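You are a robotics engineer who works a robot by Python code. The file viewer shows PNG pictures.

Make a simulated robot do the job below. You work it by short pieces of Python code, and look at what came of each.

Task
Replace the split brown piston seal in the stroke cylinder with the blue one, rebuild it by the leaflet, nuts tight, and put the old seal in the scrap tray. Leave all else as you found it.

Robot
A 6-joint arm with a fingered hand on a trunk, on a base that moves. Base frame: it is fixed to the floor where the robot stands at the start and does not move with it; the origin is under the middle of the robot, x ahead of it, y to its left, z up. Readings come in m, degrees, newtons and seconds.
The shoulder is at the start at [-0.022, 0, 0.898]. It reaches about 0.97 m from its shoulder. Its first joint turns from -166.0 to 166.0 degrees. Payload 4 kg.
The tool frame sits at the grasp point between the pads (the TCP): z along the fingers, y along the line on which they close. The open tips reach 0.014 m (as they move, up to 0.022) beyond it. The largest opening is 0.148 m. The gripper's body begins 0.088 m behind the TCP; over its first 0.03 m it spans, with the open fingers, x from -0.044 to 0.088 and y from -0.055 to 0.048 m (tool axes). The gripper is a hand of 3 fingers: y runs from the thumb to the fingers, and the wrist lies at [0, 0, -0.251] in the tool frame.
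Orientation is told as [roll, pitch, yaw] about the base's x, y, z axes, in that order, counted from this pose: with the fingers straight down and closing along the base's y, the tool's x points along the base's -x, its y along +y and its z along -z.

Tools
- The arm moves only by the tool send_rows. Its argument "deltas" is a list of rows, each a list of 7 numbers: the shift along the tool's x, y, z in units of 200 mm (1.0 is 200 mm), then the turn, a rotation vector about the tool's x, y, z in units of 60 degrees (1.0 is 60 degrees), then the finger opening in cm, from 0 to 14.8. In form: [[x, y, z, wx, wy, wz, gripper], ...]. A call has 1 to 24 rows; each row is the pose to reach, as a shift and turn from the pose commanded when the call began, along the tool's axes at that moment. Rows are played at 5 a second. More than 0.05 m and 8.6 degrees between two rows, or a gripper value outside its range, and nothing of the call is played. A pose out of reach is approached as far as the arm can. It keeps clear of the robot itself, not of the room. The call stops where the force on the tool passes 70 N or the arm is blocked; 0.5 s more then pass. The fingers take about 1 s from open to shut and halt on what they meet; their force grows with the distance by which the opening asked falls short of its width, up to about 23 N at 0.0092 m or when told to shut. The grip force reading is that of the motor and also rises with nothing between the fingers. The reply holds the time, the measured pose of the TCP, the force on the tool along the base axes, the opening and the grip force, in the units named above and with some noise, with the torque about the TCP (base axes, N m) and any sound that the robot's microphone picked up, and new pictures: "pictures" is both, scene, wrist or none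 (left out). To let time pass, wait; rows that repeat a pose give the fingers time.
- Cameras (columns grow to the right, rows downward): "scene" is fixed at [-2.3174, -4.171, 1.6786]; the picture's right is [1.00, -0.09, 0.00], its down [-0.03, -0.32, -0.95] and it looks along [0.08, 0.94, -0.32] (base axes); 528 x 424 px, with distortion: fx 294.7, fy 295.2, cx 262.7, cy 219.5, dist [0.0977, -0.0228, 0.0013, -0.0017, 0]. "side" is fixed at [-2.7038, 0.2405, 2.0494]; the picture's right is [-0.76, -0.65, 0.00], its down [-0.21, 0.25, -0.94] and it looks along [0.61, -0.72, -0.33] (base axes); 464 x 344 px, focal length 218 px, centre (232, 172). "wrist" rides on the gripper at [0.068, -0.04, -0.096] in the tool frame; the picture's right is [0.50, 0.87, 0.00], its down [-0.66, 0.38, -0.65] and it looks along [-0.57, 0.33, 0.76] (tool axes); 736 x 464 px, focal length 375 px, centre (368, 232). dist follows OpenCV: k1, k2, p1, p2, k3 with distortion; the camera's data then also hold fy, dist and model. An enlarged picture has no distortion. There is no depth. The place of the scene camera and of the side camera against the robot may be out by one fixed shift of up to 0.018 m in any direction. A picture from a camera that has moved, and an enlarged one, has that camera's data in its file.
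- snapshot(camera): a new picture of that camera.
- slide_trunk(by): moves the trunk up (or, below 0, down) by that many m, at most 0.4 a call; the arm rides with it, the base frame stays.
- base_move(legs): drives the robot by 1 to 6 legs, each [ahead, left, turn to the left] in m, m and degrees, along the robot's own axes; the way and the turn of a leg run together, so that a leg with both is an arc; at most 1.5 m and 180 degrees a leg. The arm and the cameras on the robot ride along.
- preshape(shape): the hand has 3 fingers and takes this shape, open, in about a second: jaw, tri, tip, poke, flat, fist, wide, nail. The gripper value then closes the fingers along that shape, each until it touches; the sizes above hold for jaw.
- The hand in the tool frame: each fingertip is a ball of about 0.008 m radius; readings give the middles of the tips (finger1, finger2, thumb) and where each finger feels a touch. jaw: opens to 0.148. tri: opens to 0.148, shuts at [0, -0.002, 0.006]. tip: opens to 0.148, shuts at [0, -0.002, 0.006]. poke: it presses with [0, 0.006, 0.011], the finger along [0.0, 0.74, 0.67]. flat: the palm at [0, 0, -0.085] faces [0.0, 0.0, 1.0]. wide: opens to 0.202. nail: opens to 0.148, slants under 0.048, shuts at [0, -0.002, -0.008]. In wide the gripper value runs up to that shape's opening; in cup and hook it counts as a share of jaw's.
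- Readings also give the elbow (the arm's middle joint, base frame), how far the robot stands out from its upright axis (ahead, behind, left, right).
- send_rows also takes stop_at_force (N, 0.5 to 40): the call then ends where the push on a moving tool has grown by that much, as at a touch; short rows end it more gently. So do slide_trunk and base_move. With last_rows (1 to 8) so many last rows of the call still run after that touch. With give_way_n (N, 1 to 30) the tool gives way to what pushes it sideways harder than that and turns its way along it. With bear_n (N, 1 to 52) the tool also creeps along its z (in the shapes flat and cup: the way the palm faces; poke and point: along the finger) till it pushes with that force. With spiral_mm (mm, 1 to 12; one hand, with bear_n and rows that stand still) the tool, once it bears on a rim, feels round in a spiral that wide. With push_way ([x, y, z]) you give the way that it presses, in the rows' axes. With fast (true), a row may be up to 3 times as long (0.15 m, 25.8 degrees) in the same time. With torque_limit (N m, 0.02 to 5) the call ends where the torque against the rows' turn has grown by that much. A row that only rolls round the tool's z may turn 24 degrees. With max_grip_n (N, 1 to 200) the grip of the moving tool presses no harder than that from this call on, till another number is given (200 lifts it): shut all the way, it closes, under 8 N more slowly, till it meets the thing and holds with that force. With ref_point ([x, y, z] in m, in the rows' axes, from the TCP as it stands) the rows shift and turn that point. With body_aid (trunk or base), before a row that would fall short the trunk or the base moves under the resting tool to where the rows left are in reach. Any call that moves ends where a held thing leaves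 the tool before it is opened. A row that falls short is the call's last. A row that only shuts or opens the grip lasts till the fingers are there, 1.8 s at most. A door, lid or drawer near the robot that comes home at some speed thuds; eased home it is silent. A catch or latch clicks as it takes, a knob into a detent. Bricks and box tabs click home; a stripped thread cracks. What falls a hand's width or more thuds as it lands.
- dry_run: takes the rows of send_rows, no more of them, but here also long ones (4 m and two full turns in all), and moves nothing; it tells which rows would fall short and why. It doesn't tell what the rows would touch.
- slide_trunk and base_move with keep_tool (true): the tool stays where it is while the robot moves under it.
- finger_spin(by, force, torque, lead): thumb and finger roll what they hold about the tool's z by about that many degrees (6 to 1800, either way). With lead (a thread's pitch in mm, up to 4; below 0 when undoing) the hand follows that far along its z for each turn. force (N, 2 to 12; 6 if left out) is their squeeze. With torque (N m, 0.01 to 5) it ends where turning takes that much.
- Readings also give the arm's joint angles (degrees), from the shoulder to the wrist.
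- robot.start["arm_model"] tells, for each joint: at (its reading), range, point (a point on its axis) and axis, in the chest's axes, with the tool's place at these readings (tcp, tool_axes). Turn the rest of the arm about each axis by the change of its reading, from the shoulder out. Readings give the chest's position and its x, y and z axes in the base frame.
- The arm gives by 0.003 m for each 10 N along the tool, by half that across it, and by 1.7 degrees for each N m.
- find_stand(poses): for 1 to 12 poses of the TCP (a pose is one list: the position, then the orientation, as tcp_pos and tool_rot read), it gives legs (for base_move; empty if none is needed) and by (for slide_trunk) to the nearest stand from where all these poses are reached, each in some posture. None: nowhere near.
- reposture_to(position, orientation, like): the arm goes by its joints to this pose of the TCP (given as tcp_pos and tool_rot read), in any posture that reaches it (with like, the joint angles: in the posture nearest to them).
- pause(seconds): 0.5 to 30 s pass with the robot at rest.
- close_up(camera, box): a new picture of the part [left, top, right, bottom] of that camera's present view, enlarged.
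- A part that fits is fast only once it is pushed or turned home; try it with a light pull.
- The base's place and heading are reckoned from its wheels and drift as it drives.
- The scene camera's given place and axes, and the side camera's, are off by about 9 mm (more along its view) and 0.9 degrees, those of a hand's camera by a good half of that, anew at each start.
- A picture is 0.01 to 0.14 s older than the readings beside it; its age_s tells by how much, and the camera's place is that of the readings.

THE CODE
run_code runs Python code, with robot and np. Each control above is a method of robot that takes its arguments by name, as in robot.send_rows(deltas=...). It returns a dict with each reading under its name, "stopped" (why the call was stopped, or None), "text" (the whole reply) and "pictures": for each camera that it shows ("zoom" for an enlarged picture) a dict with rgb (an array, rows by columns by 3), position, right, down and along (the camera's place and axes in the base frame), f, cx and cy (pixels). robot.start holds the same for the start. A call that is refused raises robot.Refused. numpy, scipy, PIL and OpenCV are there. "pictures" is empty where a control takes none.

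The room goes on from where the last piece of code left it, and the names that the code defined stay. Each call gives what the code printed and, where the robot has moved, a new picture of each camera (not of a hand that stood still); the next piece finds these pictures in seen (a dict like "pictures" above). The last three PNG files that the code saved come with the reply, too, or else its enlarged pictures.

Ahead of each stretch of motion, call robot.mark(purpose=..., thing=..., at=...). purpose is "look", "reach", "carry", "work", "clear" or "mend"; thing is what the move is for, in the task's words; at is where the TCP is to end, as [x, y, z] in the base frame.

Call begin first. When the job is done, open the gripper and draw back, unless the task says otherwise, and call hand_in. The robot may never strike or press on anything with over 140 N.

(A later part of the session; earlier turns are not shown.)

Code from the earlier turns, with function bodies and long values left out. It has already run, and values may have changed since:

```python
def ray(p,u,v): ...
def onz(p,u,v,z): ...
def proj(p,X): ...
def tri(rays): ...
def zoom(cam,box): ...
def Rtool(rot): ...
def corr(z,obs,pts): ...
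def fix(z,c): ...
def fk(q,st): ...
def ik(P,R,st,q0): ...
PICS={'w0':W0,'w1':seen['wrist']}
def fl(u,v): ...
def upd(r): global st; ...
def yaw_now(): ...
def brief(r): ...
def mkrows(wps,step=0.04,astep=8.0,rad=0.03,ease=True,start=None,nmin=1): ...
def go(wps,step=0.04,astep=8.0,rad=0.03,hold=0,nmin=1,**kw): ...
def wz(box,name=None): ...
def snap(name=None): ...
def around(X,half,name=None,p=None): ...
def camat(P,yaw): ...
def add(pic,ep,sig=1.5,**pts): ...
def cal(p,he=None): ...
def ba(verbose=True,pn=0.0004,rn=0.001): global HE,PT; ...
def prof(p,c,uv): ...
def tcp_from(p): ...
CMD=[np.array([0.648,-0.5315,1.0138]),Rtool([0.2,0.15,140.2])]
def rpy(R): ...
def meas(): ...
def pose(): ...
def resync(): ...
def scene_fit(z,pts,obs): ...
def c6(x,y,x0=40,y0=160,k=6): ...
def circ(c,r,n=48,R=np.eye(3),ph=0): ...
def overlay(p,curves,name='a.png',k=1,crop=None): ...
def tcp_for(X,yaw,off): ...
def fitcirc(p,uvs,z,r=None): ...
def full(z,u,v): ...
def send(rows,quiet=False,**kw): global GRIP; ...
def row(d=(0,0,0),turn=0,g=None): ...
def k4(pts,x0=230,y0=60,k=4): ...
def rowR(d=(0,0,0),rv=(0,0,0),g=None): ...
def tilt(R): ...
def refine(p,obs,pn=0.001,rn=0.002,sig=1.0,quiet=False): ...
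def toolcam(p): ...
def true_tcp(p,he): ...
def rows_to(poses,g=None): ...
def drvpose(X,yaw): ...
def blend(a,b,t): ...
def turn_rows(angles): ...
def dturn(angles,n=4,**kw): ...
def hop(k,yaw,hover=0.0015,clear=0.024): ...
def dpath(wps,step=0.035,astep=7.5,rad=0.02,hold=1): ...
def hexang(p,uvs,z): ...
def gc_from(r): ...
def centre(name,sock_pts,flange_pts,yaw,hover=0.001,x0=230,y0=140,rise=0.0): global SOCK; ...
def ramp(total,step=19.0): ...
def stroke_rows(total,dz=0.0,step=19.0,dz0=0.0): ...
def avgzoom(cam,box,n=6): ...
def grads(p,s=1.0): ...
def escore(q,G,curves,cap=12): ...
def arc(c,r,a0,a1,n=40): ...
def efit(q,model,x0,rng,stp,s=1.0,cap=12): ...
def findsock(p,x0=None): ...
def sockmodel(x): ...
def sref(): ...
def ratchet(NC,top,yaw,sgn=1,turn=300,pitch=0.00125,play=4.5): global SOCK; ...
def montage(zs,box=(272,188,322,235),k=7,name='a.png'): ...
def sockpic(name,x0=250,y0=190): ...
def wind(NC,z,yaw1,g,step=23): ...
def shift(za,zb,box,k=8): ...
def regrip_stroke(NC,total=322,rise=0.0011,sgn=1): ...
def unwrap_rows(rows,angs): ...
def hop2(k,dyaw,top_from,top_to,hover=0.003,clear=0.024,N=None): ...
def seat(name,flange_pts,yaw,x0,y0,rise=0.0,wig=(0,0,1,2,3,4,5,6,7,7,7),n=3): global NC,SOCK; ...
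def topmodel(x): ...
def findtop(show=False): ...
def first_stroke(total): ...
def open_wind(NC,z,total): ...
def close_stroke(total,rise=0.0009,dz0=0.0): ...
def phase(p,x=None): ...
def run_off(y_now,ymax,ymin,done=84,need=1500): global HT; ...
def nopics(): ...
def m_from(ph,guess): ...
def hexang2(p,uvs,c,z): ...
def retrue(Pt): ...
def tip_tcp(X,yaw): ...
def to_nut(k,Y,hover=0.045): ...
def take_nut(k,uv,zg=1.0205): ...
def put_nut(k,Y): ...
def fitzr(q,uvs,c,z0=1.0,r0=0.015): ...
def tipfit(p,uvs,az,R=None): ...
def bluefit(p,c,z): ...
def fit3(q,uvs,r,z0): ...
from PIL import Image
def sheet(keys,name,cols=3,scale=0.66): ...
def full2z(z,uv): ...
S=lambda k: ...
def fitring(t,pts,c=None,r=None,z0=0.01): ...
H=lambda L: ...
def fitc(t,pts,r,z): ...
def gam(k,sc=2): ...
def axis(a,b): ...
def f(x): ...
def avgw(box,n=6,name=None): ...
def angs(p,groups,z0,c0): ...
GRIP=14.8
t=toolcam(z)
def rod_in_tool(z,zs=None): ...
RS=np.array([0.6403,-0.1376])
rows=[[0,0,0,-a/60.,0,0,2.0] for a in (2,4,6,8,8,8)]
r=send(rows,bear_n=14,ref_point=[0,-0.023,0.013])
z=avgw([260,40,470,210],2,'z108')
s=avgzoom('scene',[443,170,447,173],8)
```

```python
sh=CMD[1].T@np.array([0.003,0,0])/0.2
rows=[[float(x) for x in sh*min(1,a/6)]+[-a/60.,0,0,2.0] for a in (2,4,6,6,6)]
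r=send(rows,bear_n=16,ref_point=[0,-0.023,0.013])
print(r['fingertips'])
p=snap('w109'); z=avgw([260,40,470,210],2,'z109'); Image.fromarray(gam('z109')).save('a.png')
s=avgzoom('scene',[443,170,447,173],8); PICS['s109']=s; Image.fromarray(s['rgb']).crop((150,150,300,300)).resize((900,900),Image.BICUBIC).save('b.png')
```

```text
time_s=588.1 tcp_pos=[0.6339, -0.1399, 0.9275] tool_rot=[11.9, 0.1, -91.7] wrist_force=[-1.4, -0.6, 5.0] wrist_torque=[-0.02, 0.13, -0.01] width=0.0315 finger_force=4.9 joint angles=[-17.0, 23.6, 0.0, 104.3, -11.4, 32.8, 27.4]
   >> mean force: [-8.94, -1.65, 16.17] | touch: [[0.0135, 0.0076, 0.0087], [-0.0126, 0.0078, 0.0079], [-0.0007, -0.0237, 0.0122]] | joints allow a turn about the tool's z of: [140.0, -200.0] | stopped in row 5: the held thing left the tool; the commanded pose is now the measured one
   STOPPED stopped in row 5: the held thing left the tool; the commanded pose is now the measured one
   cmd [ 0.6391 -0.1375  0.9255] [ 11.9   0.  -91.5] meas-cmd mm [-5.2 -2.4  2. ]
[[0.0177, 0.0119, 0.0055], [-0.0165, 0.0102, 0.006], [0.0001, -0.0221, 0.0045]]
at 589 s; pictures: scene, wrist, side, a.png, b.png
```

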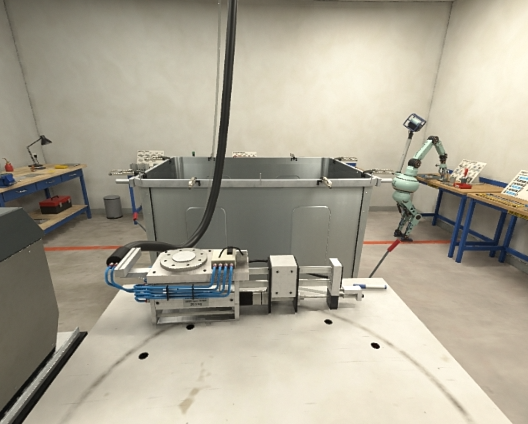

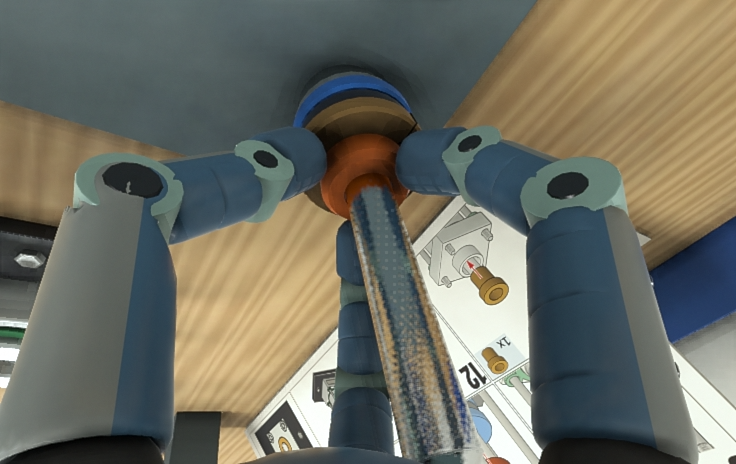

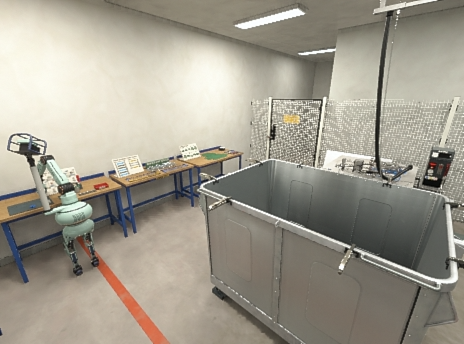

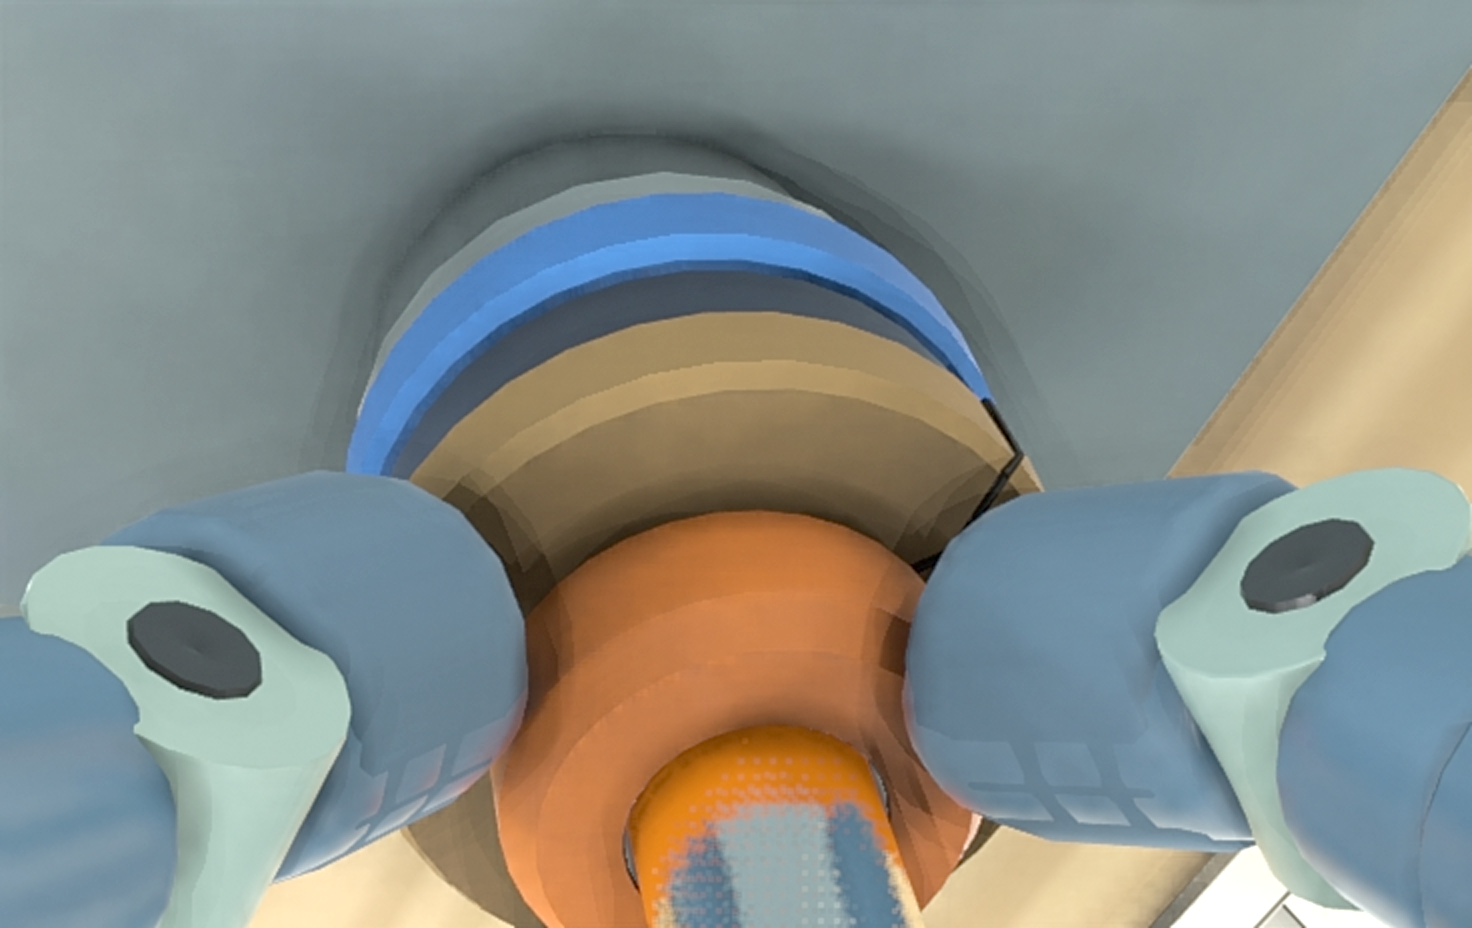

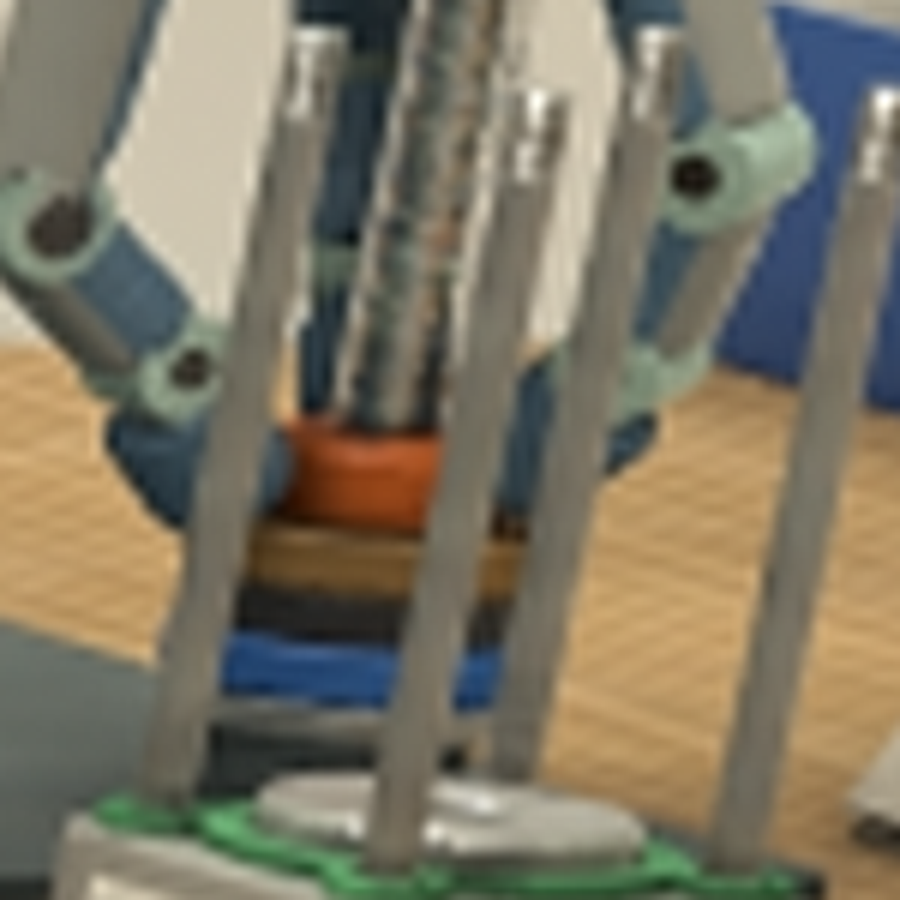

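```python
robot.mark(purpose='clear',thing='piston rod in its stand',at=[0.64,-0.1376,1.04])
P=CMD[0].copy()
r=send([row((0,0,0.002),g=4.4)],quiet=True,max_grip_n=200)
robot.mark(purpose='reach',thing='brass bush',at=[0.4428,-0.1255,0.912])
r=go([((0.639,-0.1376,0.945),[0,0,-91.5],4.6),((0.639,-0.1376,1.05),-91.5,4.6),((0.445,-0.125,1.03),-91.5,4.4),((0.445,-0.125,0.935),-91.5,4.2)],step=0.035,astep=6,rad=0.02,hold=2)
print(r['fingertips'])
p=snap('w110'); z=avgw([260,30,470,200],3,'z110'); Image.fromarray(gam('z110')).save('a.png')
s=avgzoom('scene',[436,170,441,174],8); PICS['s110']=s; Image.fromarray(s['rgb']).resize((1056,850),Image.BICUBIC).save('b.png')
```

```text
time_s=593.5 tcp_pos=[0.441, -0.1271, 0.9352] tool_rot=[0.3, 0.2, -91.6] wrist_force=[0.4, -0.2, -0.2] wrist_torque=[0.0, 0.03, -0.02] width=0.0408 finger_force=0.0 joint angles=[-25.6, 7.9, 0.0, 129.8, -6.7, 34.0, 32.6]
   >> mean force: [0.21, -0.2, -0.47] | joints allow a turn about the tool's z of: [140.0, -200.0]
   cmd [ 0.445 -0.125  0.935] [  0.    0.  -91.5] meas-cmd mm [-4.  -2.1  0.2]
[[0.025, 0.013, 0.0058], [-0.0247, 0.0143, 0.0057], [0.0, -0.0292, 0.0066]]
at 594 s; pictures: scene, wrist, side, a.png, b.png
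```

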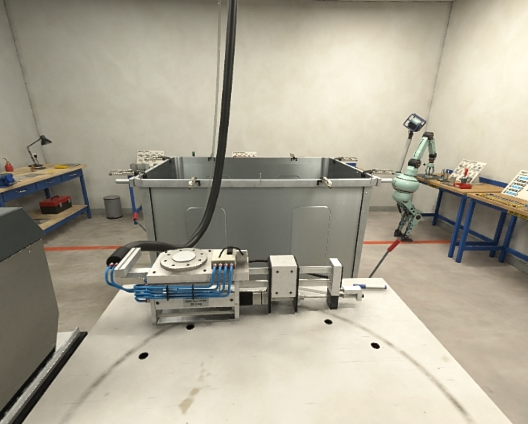

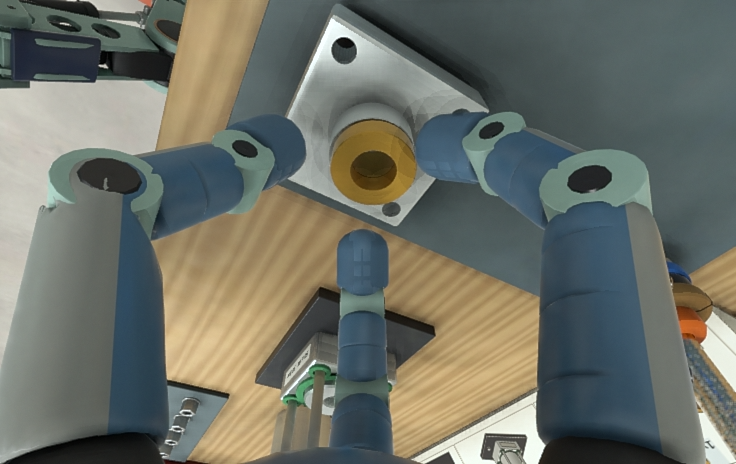

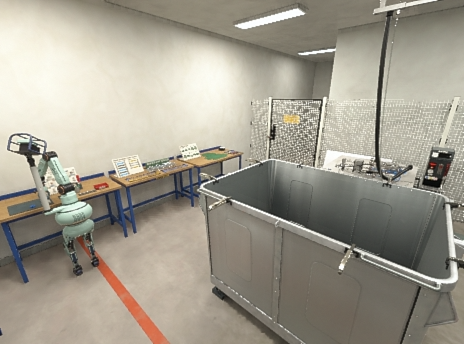

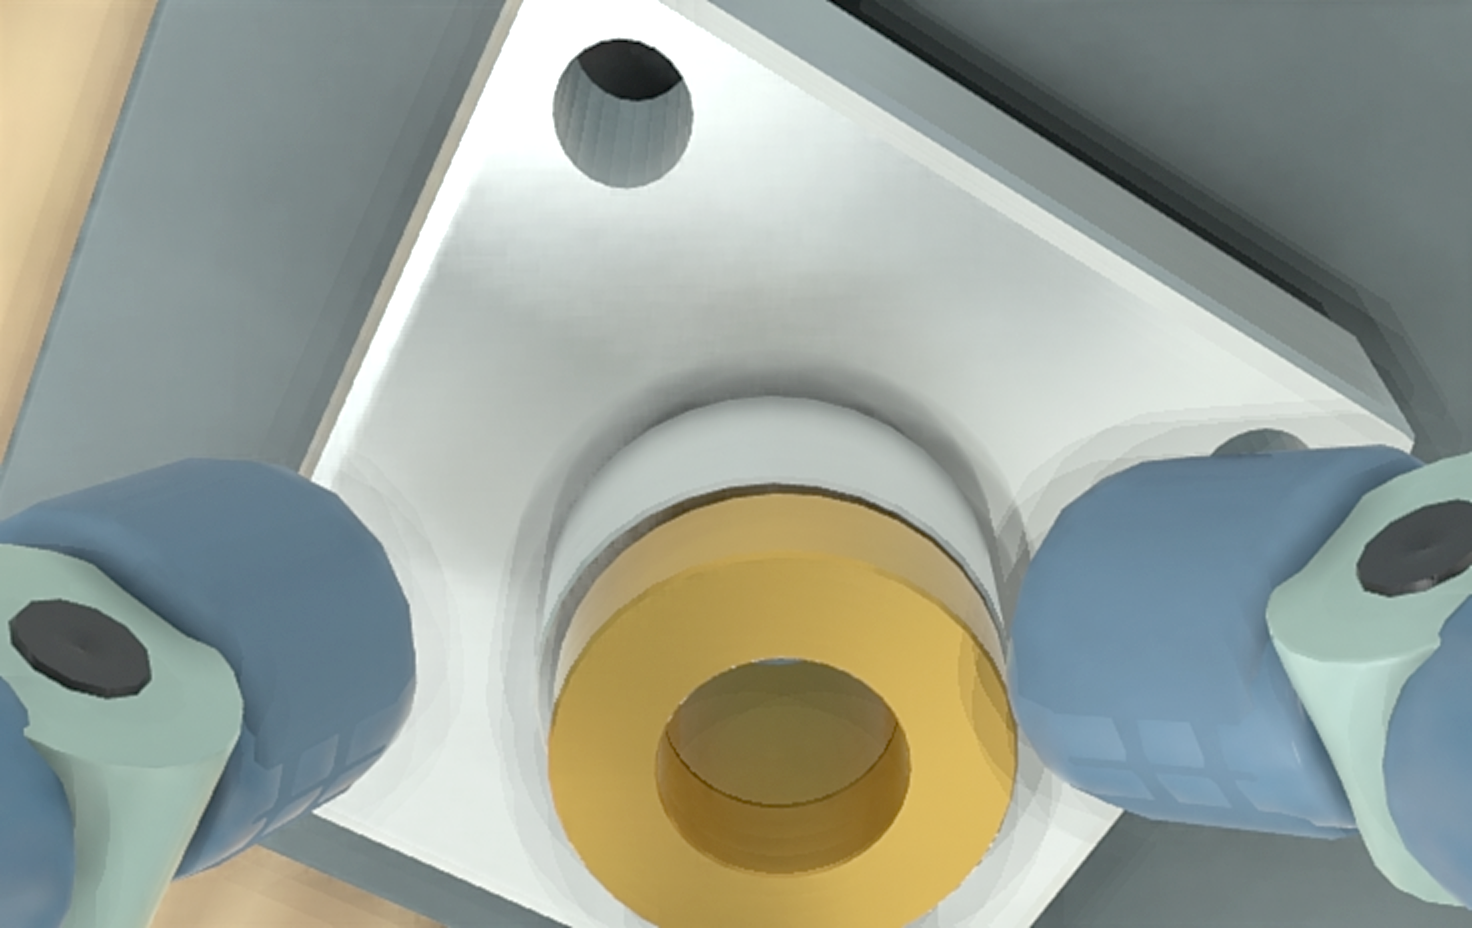

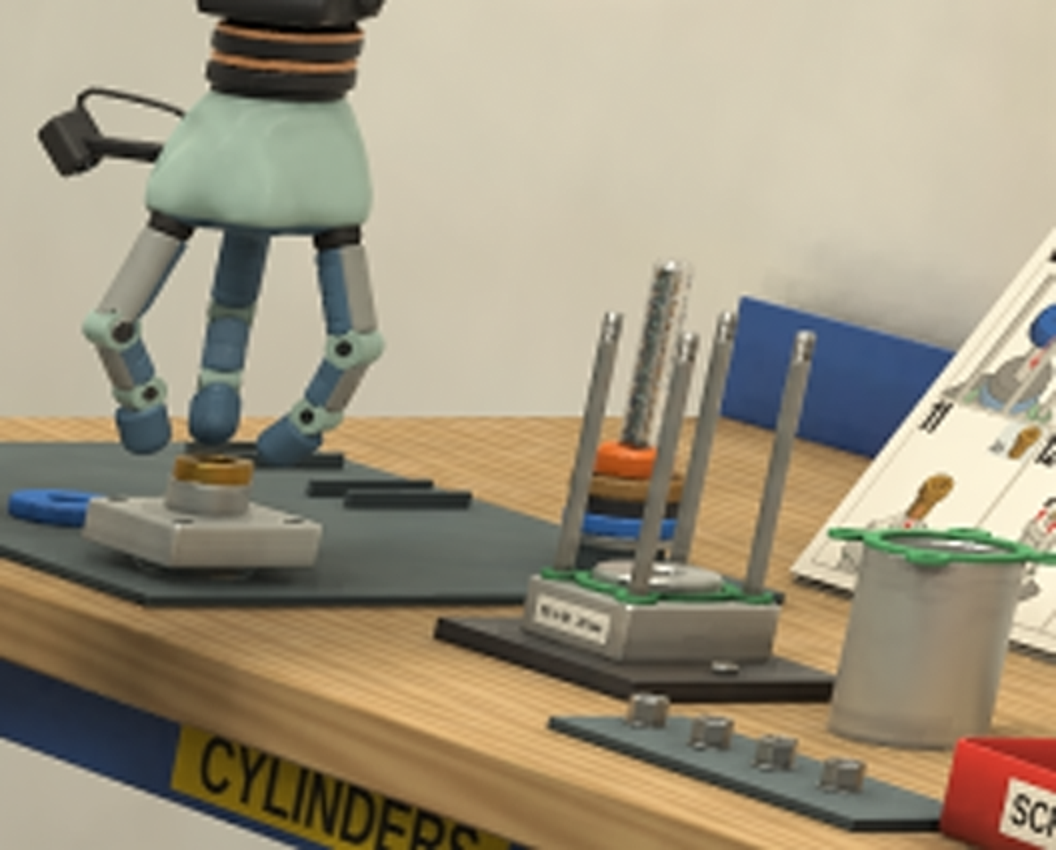

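```python
t=toolcam(PICS['z110'])
top=H([(548,760),(570,680),(640,598),(730,560),(800,557),(900,585),(980,660),(1017,770),(1000,855),(955,910),(590,885)])
hole=H([(656,765),(690,690),(780,657),(870,690),(910,765),(880,835),(785,875),(690,840)])
lo=H([(562,650),(610,565),(690,510),(780,492),(880,512),(960,570)])
boss=H([(543,640),(600,545),(690,495),(775,483),(880,503),(965,565)])
for zz in (0.023,0.0253,0.028): print(zz,fitc(t,top,0.016,zz),fitc(t,hole,0.008,zz))
for zz in (0.032,0.0338,0.036): print(zz,fitc(t,lo,0.016,zz),fitc(t,boss,0.017,zz))
h=H([(553,112),(580,55),(625,39),(675,62),(693,118),(670,170),(625,188),(575,168)])
for zz in (0.045,0.0478,0.051): print(zz,fitc(t,h,0.004,zz))
```

```text
0.023 (array([ 0.11,  3.91, 16.12]), np.float64(0.5)) (array([0.74, 3.49, 8.54]), np.float64(0.16))
0.0253 (array([-1.13,  4.66, 16.43]), np.float64(0.5)) (array([-0.48,  4.22,  8.7 ]), np.float64(0.16))
0.028 (array([-2.58,  5.53, 16.8 ]), np.float64(0.52)) (array([-1.92,  5.09,  8.9 ]), np.float64(0.16))
0.032 (array([ 0.61,  3.56, 15.84]), np.float64(0.05)) (array([ 0.03,  3.24, 16.93]), np.float64(0.14))
0.0338 (array([-0.28,  4.1 , 16.07]), np.float64(0.05)) (array([-0.87,  3.77, 17.17]), np.float64(0.14))
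0.036 (array([-1.37,  4.76, 16.34]), np.float64(0.05)) (array([-1.97,  4.42, 17.46]), np.float64(0.14))
0.045 (array([ 26.31, -22.99,   4.5 ]), np.float64(0.13))
0.0478 (array([ 25.56, -22.76,   4.59]), np.float64(0.13))
0.051 (array([ 24.7 , -22.49,   4.7 ]), np.float64(0.14))
at 594 s; pictures: none, as the robot has not moved
```

```python
BUSH_XY=np.array([0.4488,-0.1251])
r=go([((*BUSH_XY,0.928),-91.5,4.2),((*BUSH_XY,0.9135),-91.5,3.9)],step=0.006,rad=0.002,hold=1,stop_at_force=4)
r=send([row(g=2.4)]*2,max_grip_n=4)
print(r['fingertips'])
PICS['w111']=snap()
robot.mark(purpose='carry',thing='brass bush',at=[0.52,-0.06,0.9])
r=send([row((0,0,d)) for d in (0.002,0.005,0.008,0.011,0.011,0.011,0.011)])
print(r['fingertips'])
p=snap('w112'); z=avgw([260,30,470,200],2,'z112'); Image.fromarray(gam('z112')).save('a.png')
s=avgzoom('scene',[436,170,441,174],8); PICS['s112']=s; Image.fromarray(s['rgb']).crop((20,150,220,310)).resize((1000,800),Image.BICUBIC).save('b.png')
```

```text
time_s=595.0 tcp_pos=[0.445, -0.1252, 0.9136] tool_rot=[0.3, 0.2, -91.6] wrist_force=[-0.3, -0.9, 0.0] wrist_torque=[0.0, 0.0, -0.04] width=0.0388 finger_force=0.0 joint angles=[-25.3, 11.2, 0.0, 129.8, -7.2, 30.7, 33.0]
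   >> joints allow a turn about the tool's z of: [140.0, -200.0]
   cmd [ 0.4488 -0.1251  0.9135] [  0.    0.  -91.5] meas-cmd mm [-3.8 -0.1  0.1]
time_s=596.1 tcp_pos=[0.4448, -0.1253, 0.9135] tool_rot=[0.3, 0.2, -91.6] wrist_force=[-1.2, 0.0, 0.1] wrist_torque=[0.01, 0.02, 0.0] width=0.0306 finger_force=2.9 joint angles=[-25.3, 11.2, 0.0, 129.9, -7.2, 30.7, 32.9]
   >> mean force: [-0.42, -0.12, 0.07] | touch: [[0.0145, 0.0079, 0.0063], [-0.0136, 0.0076, 0.0065], [0.0002, -0.0171, 0.0063]] | joints allow a turn about the tool's z of: [140.0, -200.0]
   cmd [ 0.4488 -0.1251  0.9135] [  0.    0.  -91.5] meas-cmd mm [-4.  -0.2  0. ]
[[0.0203, 0.0111, 0.0049], [-0.0193, 0.0119, 0.0056], [-0.001, -0.0235, 0.0064]]
time_s=597.6 tcp_pos=[0.4455, -0.1254, 0.9233] tool_rot=[0.3, 0.2, -91.6] wrist_force=[1.4, 0.6, -1.6] wrist_torque=[-0.01, -0.03, 0.04] width=0.029 finger_force=3.3 joint angles=[-25.4, 9.8, 0.0, 129.5, -6.9, 32.4, 32.6]
   >> mean force: [-0.53, 0.02, -0.85] | touch: [[0.0134, 0.0093, 0.0042], [-0.0128, 0.009, 0.0052], [-0.001, -0.0158, 0.0059]] | joints allow a turn about the tool's z of: [140.0, -200.0]
   cmd [ 0.4488 -0.1251  0.9245] [  0.    0.  -91.5] meas-cmd mm [-3.3 -0.3 -1.2]
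[[0.0192, 0.0107, 0.0051], [-0.0178, 0.0112, 0.0044], [0.0001, -0.0202, 0.0062]]
at 598 s; pictures: scene, wrist, side, a.png, b.png
```

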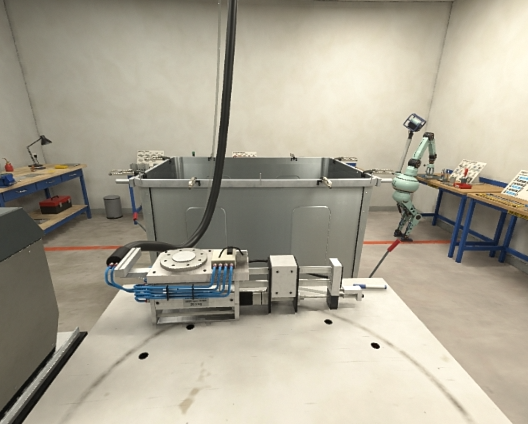

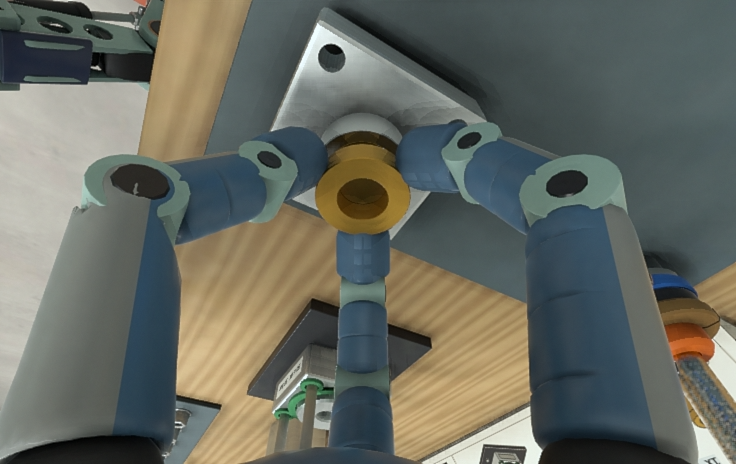

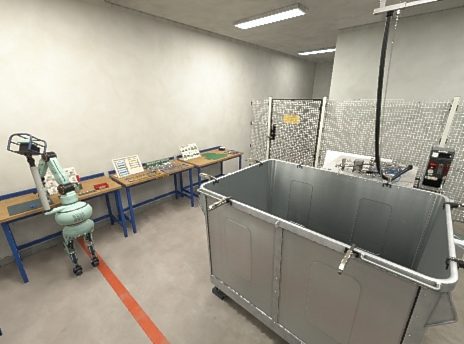

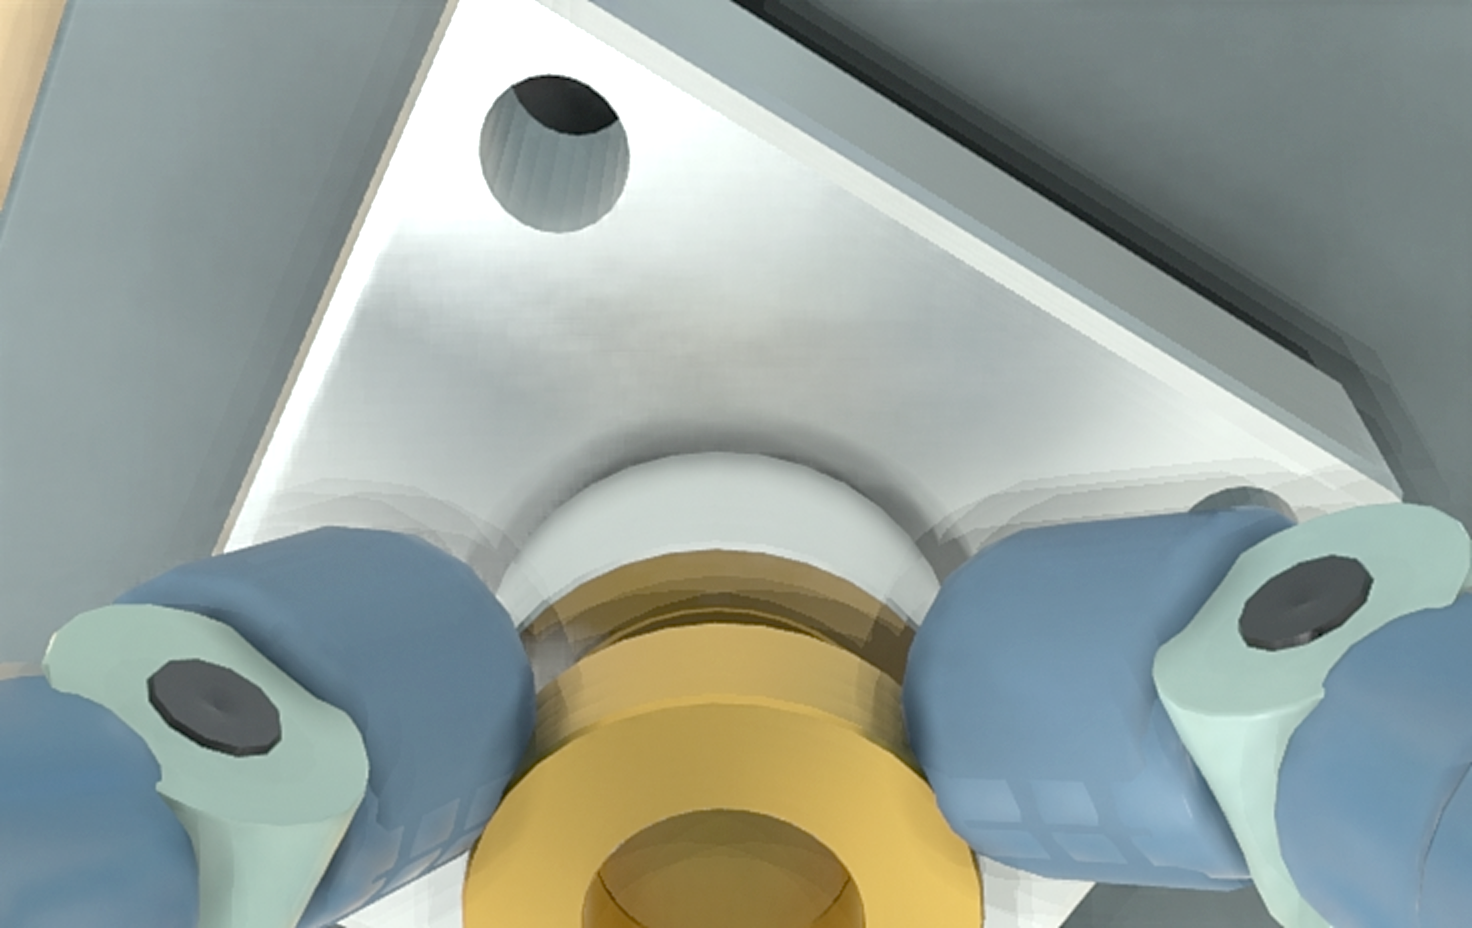

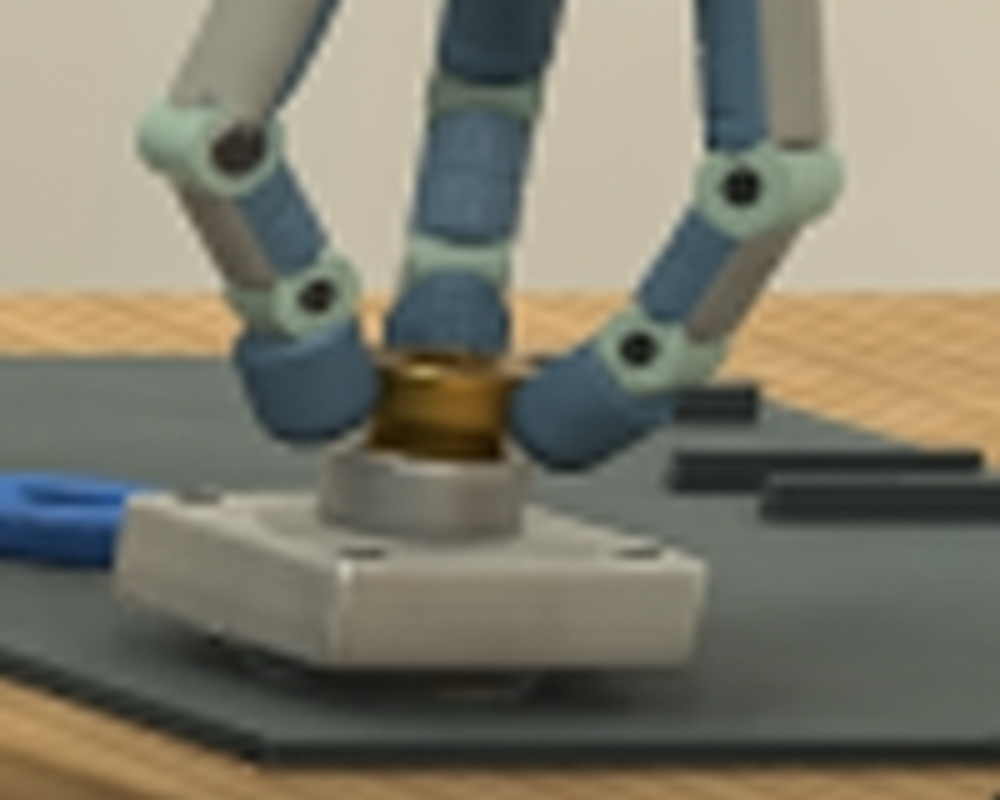

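```python
BUSH_GRIP=(np.array([0.4488,-0.1251,0.9135]),-91.5)
BUSH_DOWN=np.array([0.535,-0.065])
robot.mark(purpose='carry',thing='brass bush',at=[*BUSH_DOWN,0.9])
r=go([((*BUSH_XY,0.945),-91.5)],step=0.008,quiet=True,max_grip_n=6)
r=go([((*BUSH_XY,0.965),-91.5),((*BUSH_DOWN,0.955),-91.5),((*BUSH_DOWN,0.915),-91.5)],step=0.02,rad=0.012)
PICS['bush_held']=snap()
s=avgzoom('scene',[436,170,441,174],8); PICS['s113']=s; Image.fromarray(s['rgb']).crop((70,140,270,300)).resize((1000,800),Image.BICUBIC).save('b.png')
r=go([((*BUSH_DOWN,0.885),-91.5)],step=0.003,stop_at_force=2.5)
p=snap('w113'); Image.fromarray(p['rgb']).save('a.png')
s=avgzoom('scene',[436,170,441,174],8); PICS['s114']=s; Image.fromarray(s['rgb']).crop((70,140,270,300)).resize((1000,800),Image.BICUBIC).save('c.png')
```

```text
time_s=601.0 tcp_pos=[0.5316, -0.0654, 0.9137] tool_rot=[0.3, 0.2, -91.6] wrist_force=[0.5, -0.6, -0.9] wrist_torque=[-0.02, -0.01, -0.02] width=0.0282 finger_force=6.2 joint angles=[-27.4, 22.3, 0.0, 109.5, -6.2, 40.1, 33.6]
   >> touch: [[0.0133, 0.0091, 0.0047], [-0.0133, 0.0081, 0.0057], [-0.0011, -0.0151, 0.0052]] | joints allow a turn about the tool's z of: [140.0, -200.0]
   cmd [ 0.535 -0.065  0.915] [  0.    0.  -91.5] meas-cmd mm [-3.4 -0.4 -1.3]
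time_s=603.3 tcp_pos=[0.5311, -0.0657, 0.897] tool_rot=[0.4, 0.3, -91.6] wrist_force=[1.5, -0.1, -0.4] wrist_torque=[0.03, 0.01, 0.0] width=0.0288 finger_force=5.8 joint angles=[-27.2, 24.2, 0.0, 110.1, -6.5, 37.6, 33.8]
   >> touch: [[0.0126, 0.008, 0.0051], [-0.0128, 0.0084, 0.0058], [-0.0016, -0.0151, 0.004]] | joints allow a turn about the tool's z of: [140.0, -200.0] | stopped in row 9: the force on the tool changed by as much as was asked; the commanded pose now lies on the row's line, as far along as the tool got
   STOPPED stopped in row 9: the force on the tool changed by as much as was asked; the commanded pose now lies on the row's line, as far along as the tool got
   cmd [ 0.535 -0.065  0.897] [  0.    0.  -91.5] meas-cmd mm [-3.9 -0.7  0. ]
at 603 s; pictures: scene, wrist, side, b.png, a.png, c.png
```

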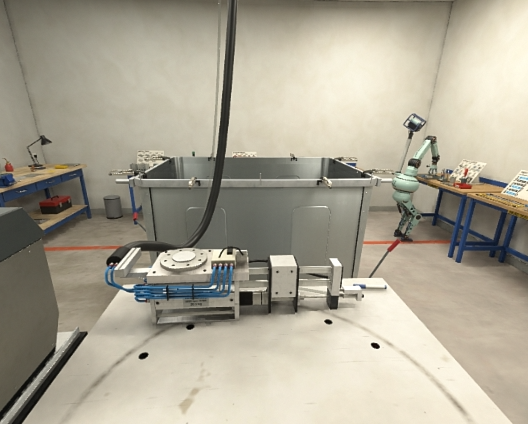

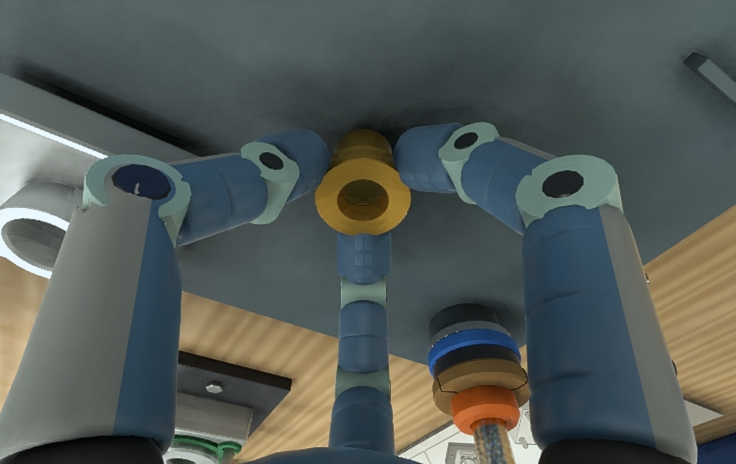

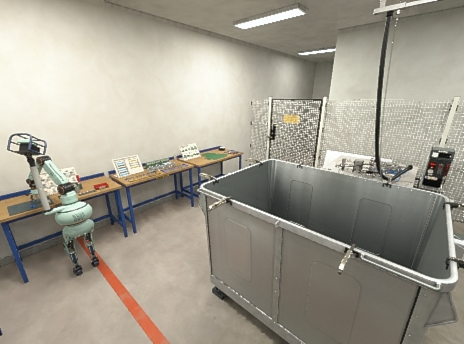

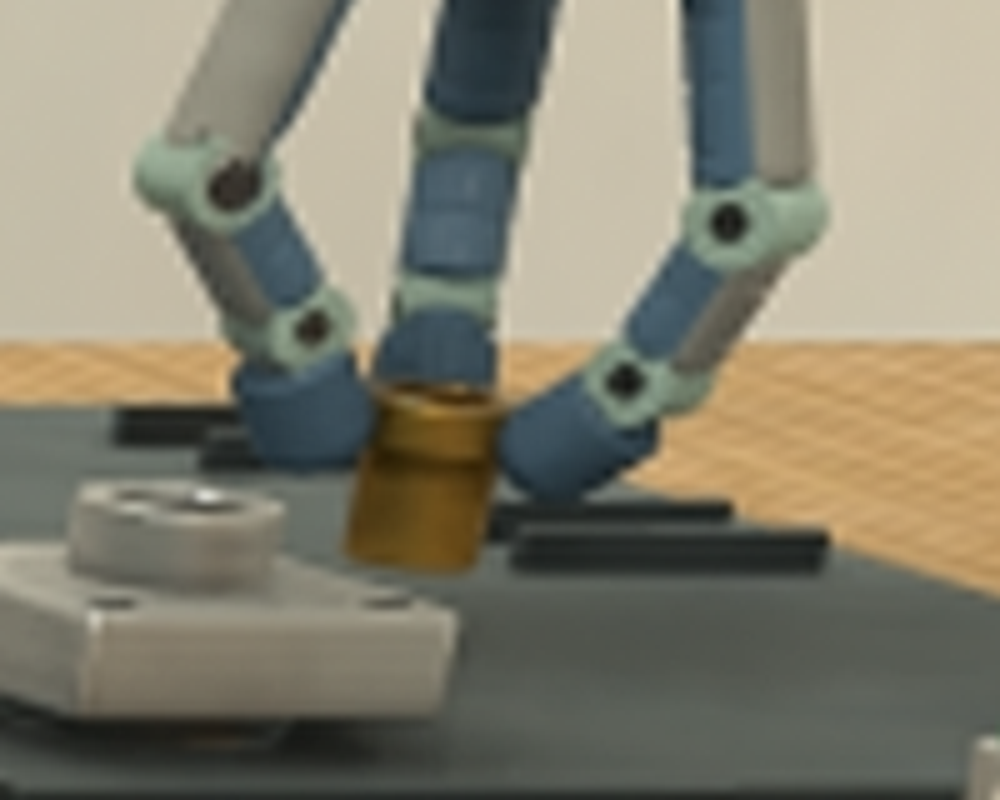

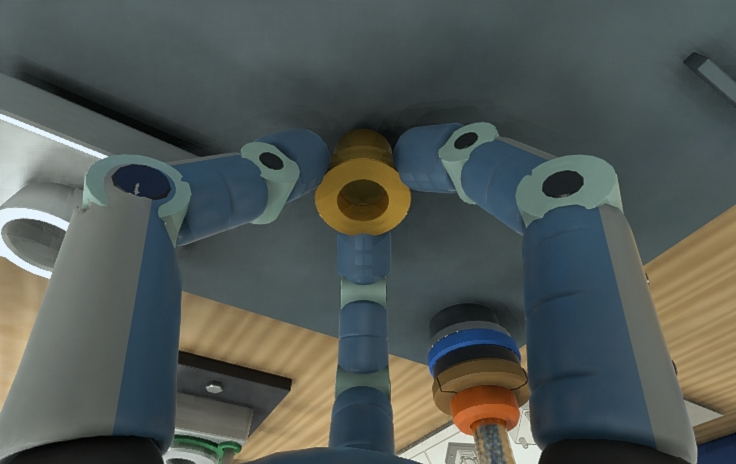

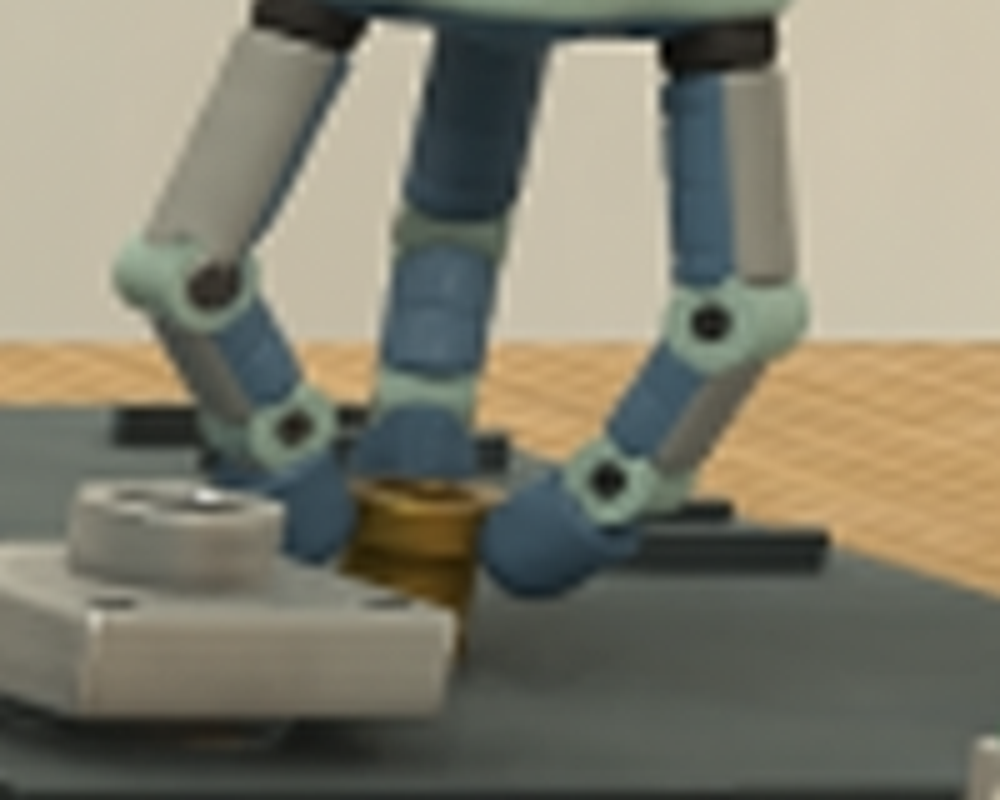

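```python
robot.mark(purpose='clear',thing='brass bush',at=[0.535,-0.065,0.95])
r=send([row((0,0,0),g=4.4)],quiet=True,max_grip_n=200)
PICS['bush_free']=snap()
robot.mark(purpose='reach',thing='orange bumper',at=[0.6403,-0.1376,0.925])
r=go([((*BUSH_DOWN,0.97),-91.5,4.4),((0.57,-0.09,1.05),-91.5,4.4),((*RS,1.05),-91.5,4.4),((*RS,0.936),-91.5,4.0)],step=0.035,rad=0.02,hold=3)
z=avgw([260,40,470,210],2,'z115')
overlay(toolcam(z),[circ([-0.0004,-0.0007,0.0285],0.0243),circ([-0.0004,-0.0007,0.0178],0.016)],'a.png',k=2)
Image.fromarray(PICS['bush_free']['rgb']).save('b.png')
```

```text
time_s=607.4 tcp_pos=[0.6386, -0.1394, 0.9356] tool_rot=[0.4, 0.3, -91.6] wrist_force=[0.5, 1.0, -0.4] wrist_torque=[0.02, -0.02, 0.03] width=0.0393 finger_force=0.0 joint angles=[-15.2, 28.4, 0.0, 92.5, -2.8, 50.1, 18.5]
   >> mean force: [-0.06, 0.06, -0.11] | joints allow a turn about the tool's z of: [150.0, -190.0]
   cmd [ 0.6403 -0.1376  0.936 ] [  0.    0.  -91.5] meas-cmd mm [-1.7 -1.8 -0.4]
at 607 s; pictures: scene, wrist, side, a.png, b.png
```

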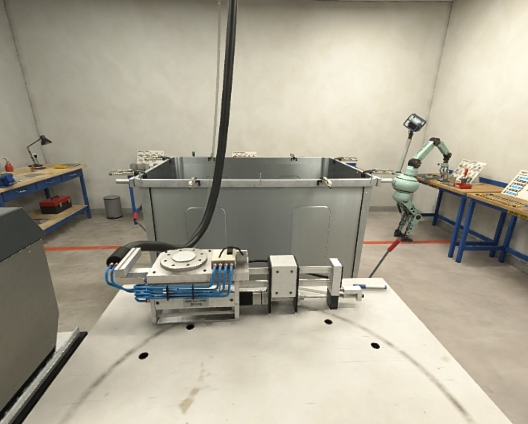

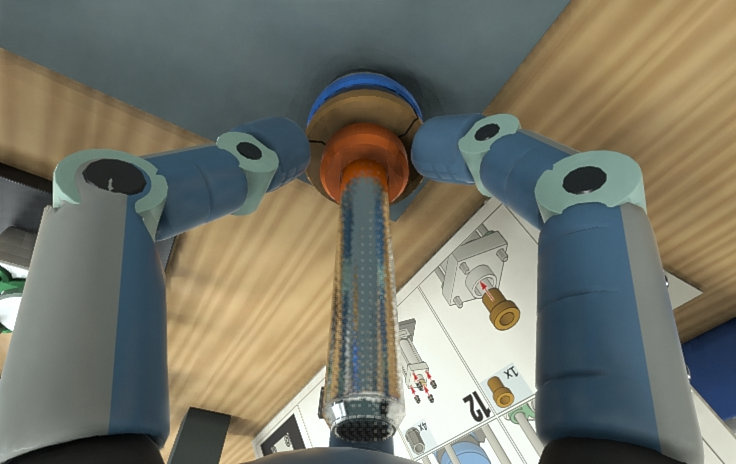

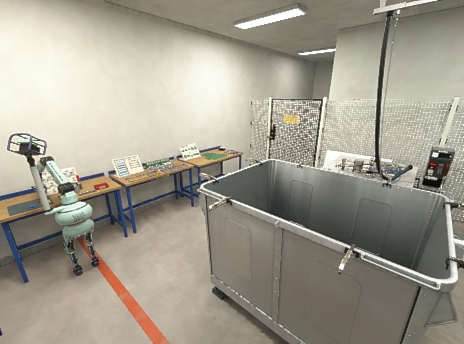

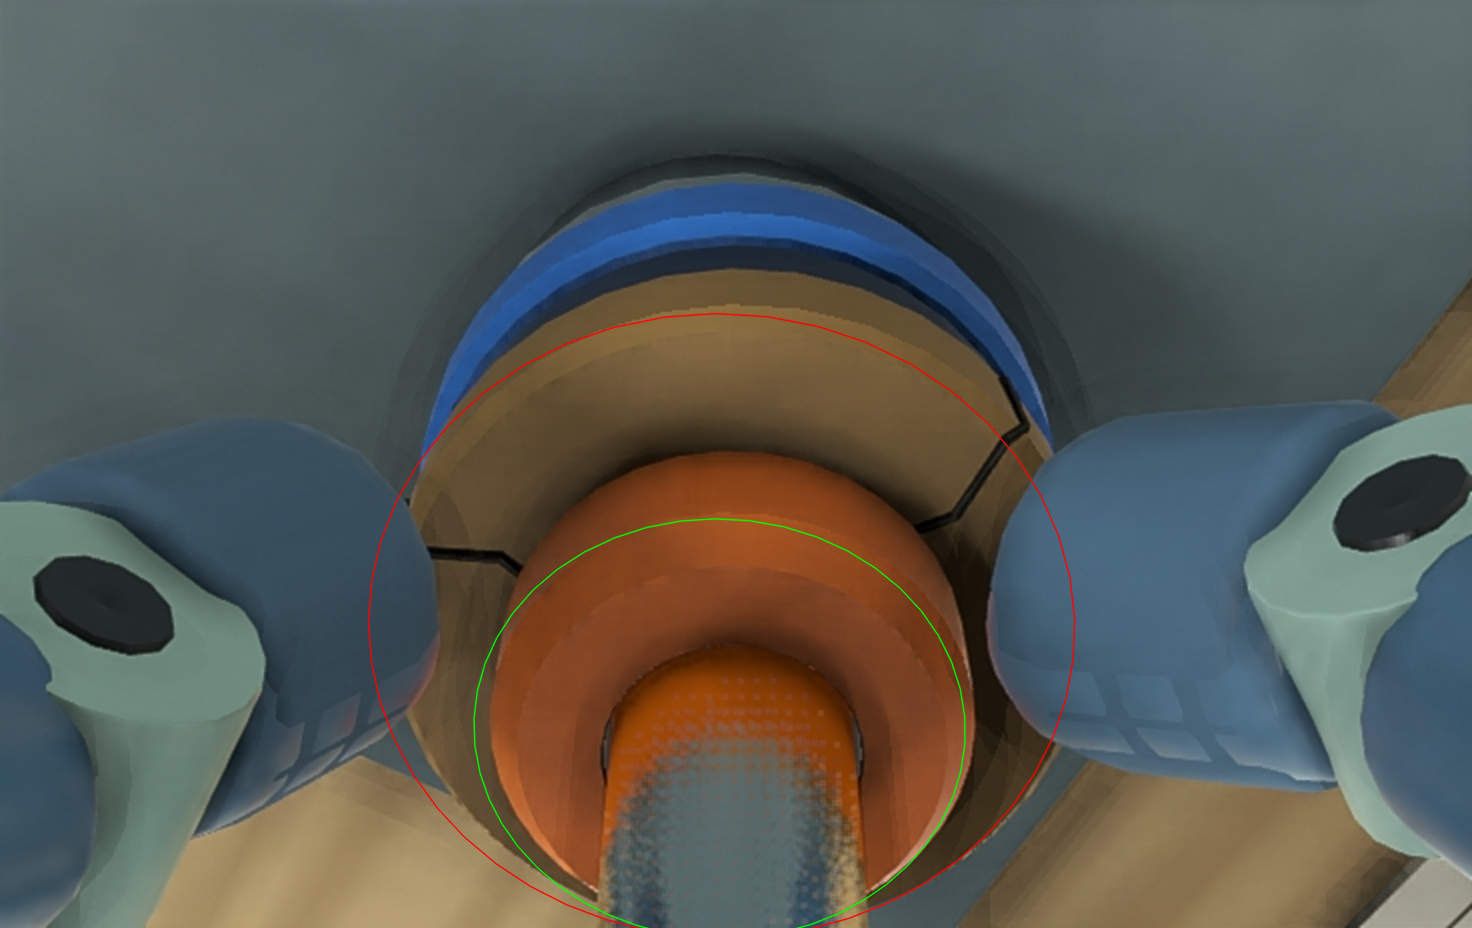

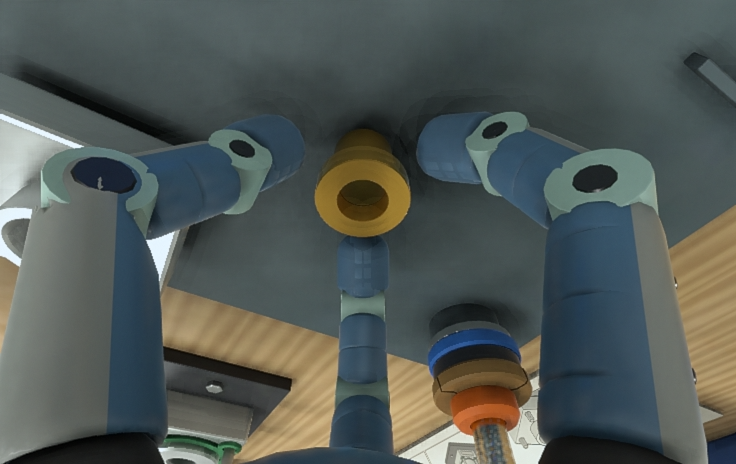

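```python
print(CMD, GRIP)
p=snap('w_ctx')
```

```text
[array([ 0.6403, -0.1376,  0.936 ]), array([[ 0.0262,  0.9997, -0.    ],
       [ 0.9997, -0.0262,  0.    ],
       [-0.    ,  0.    , -1.    ]])] 4.0
at 607 s; pictures: none, as the robot has not moved
```

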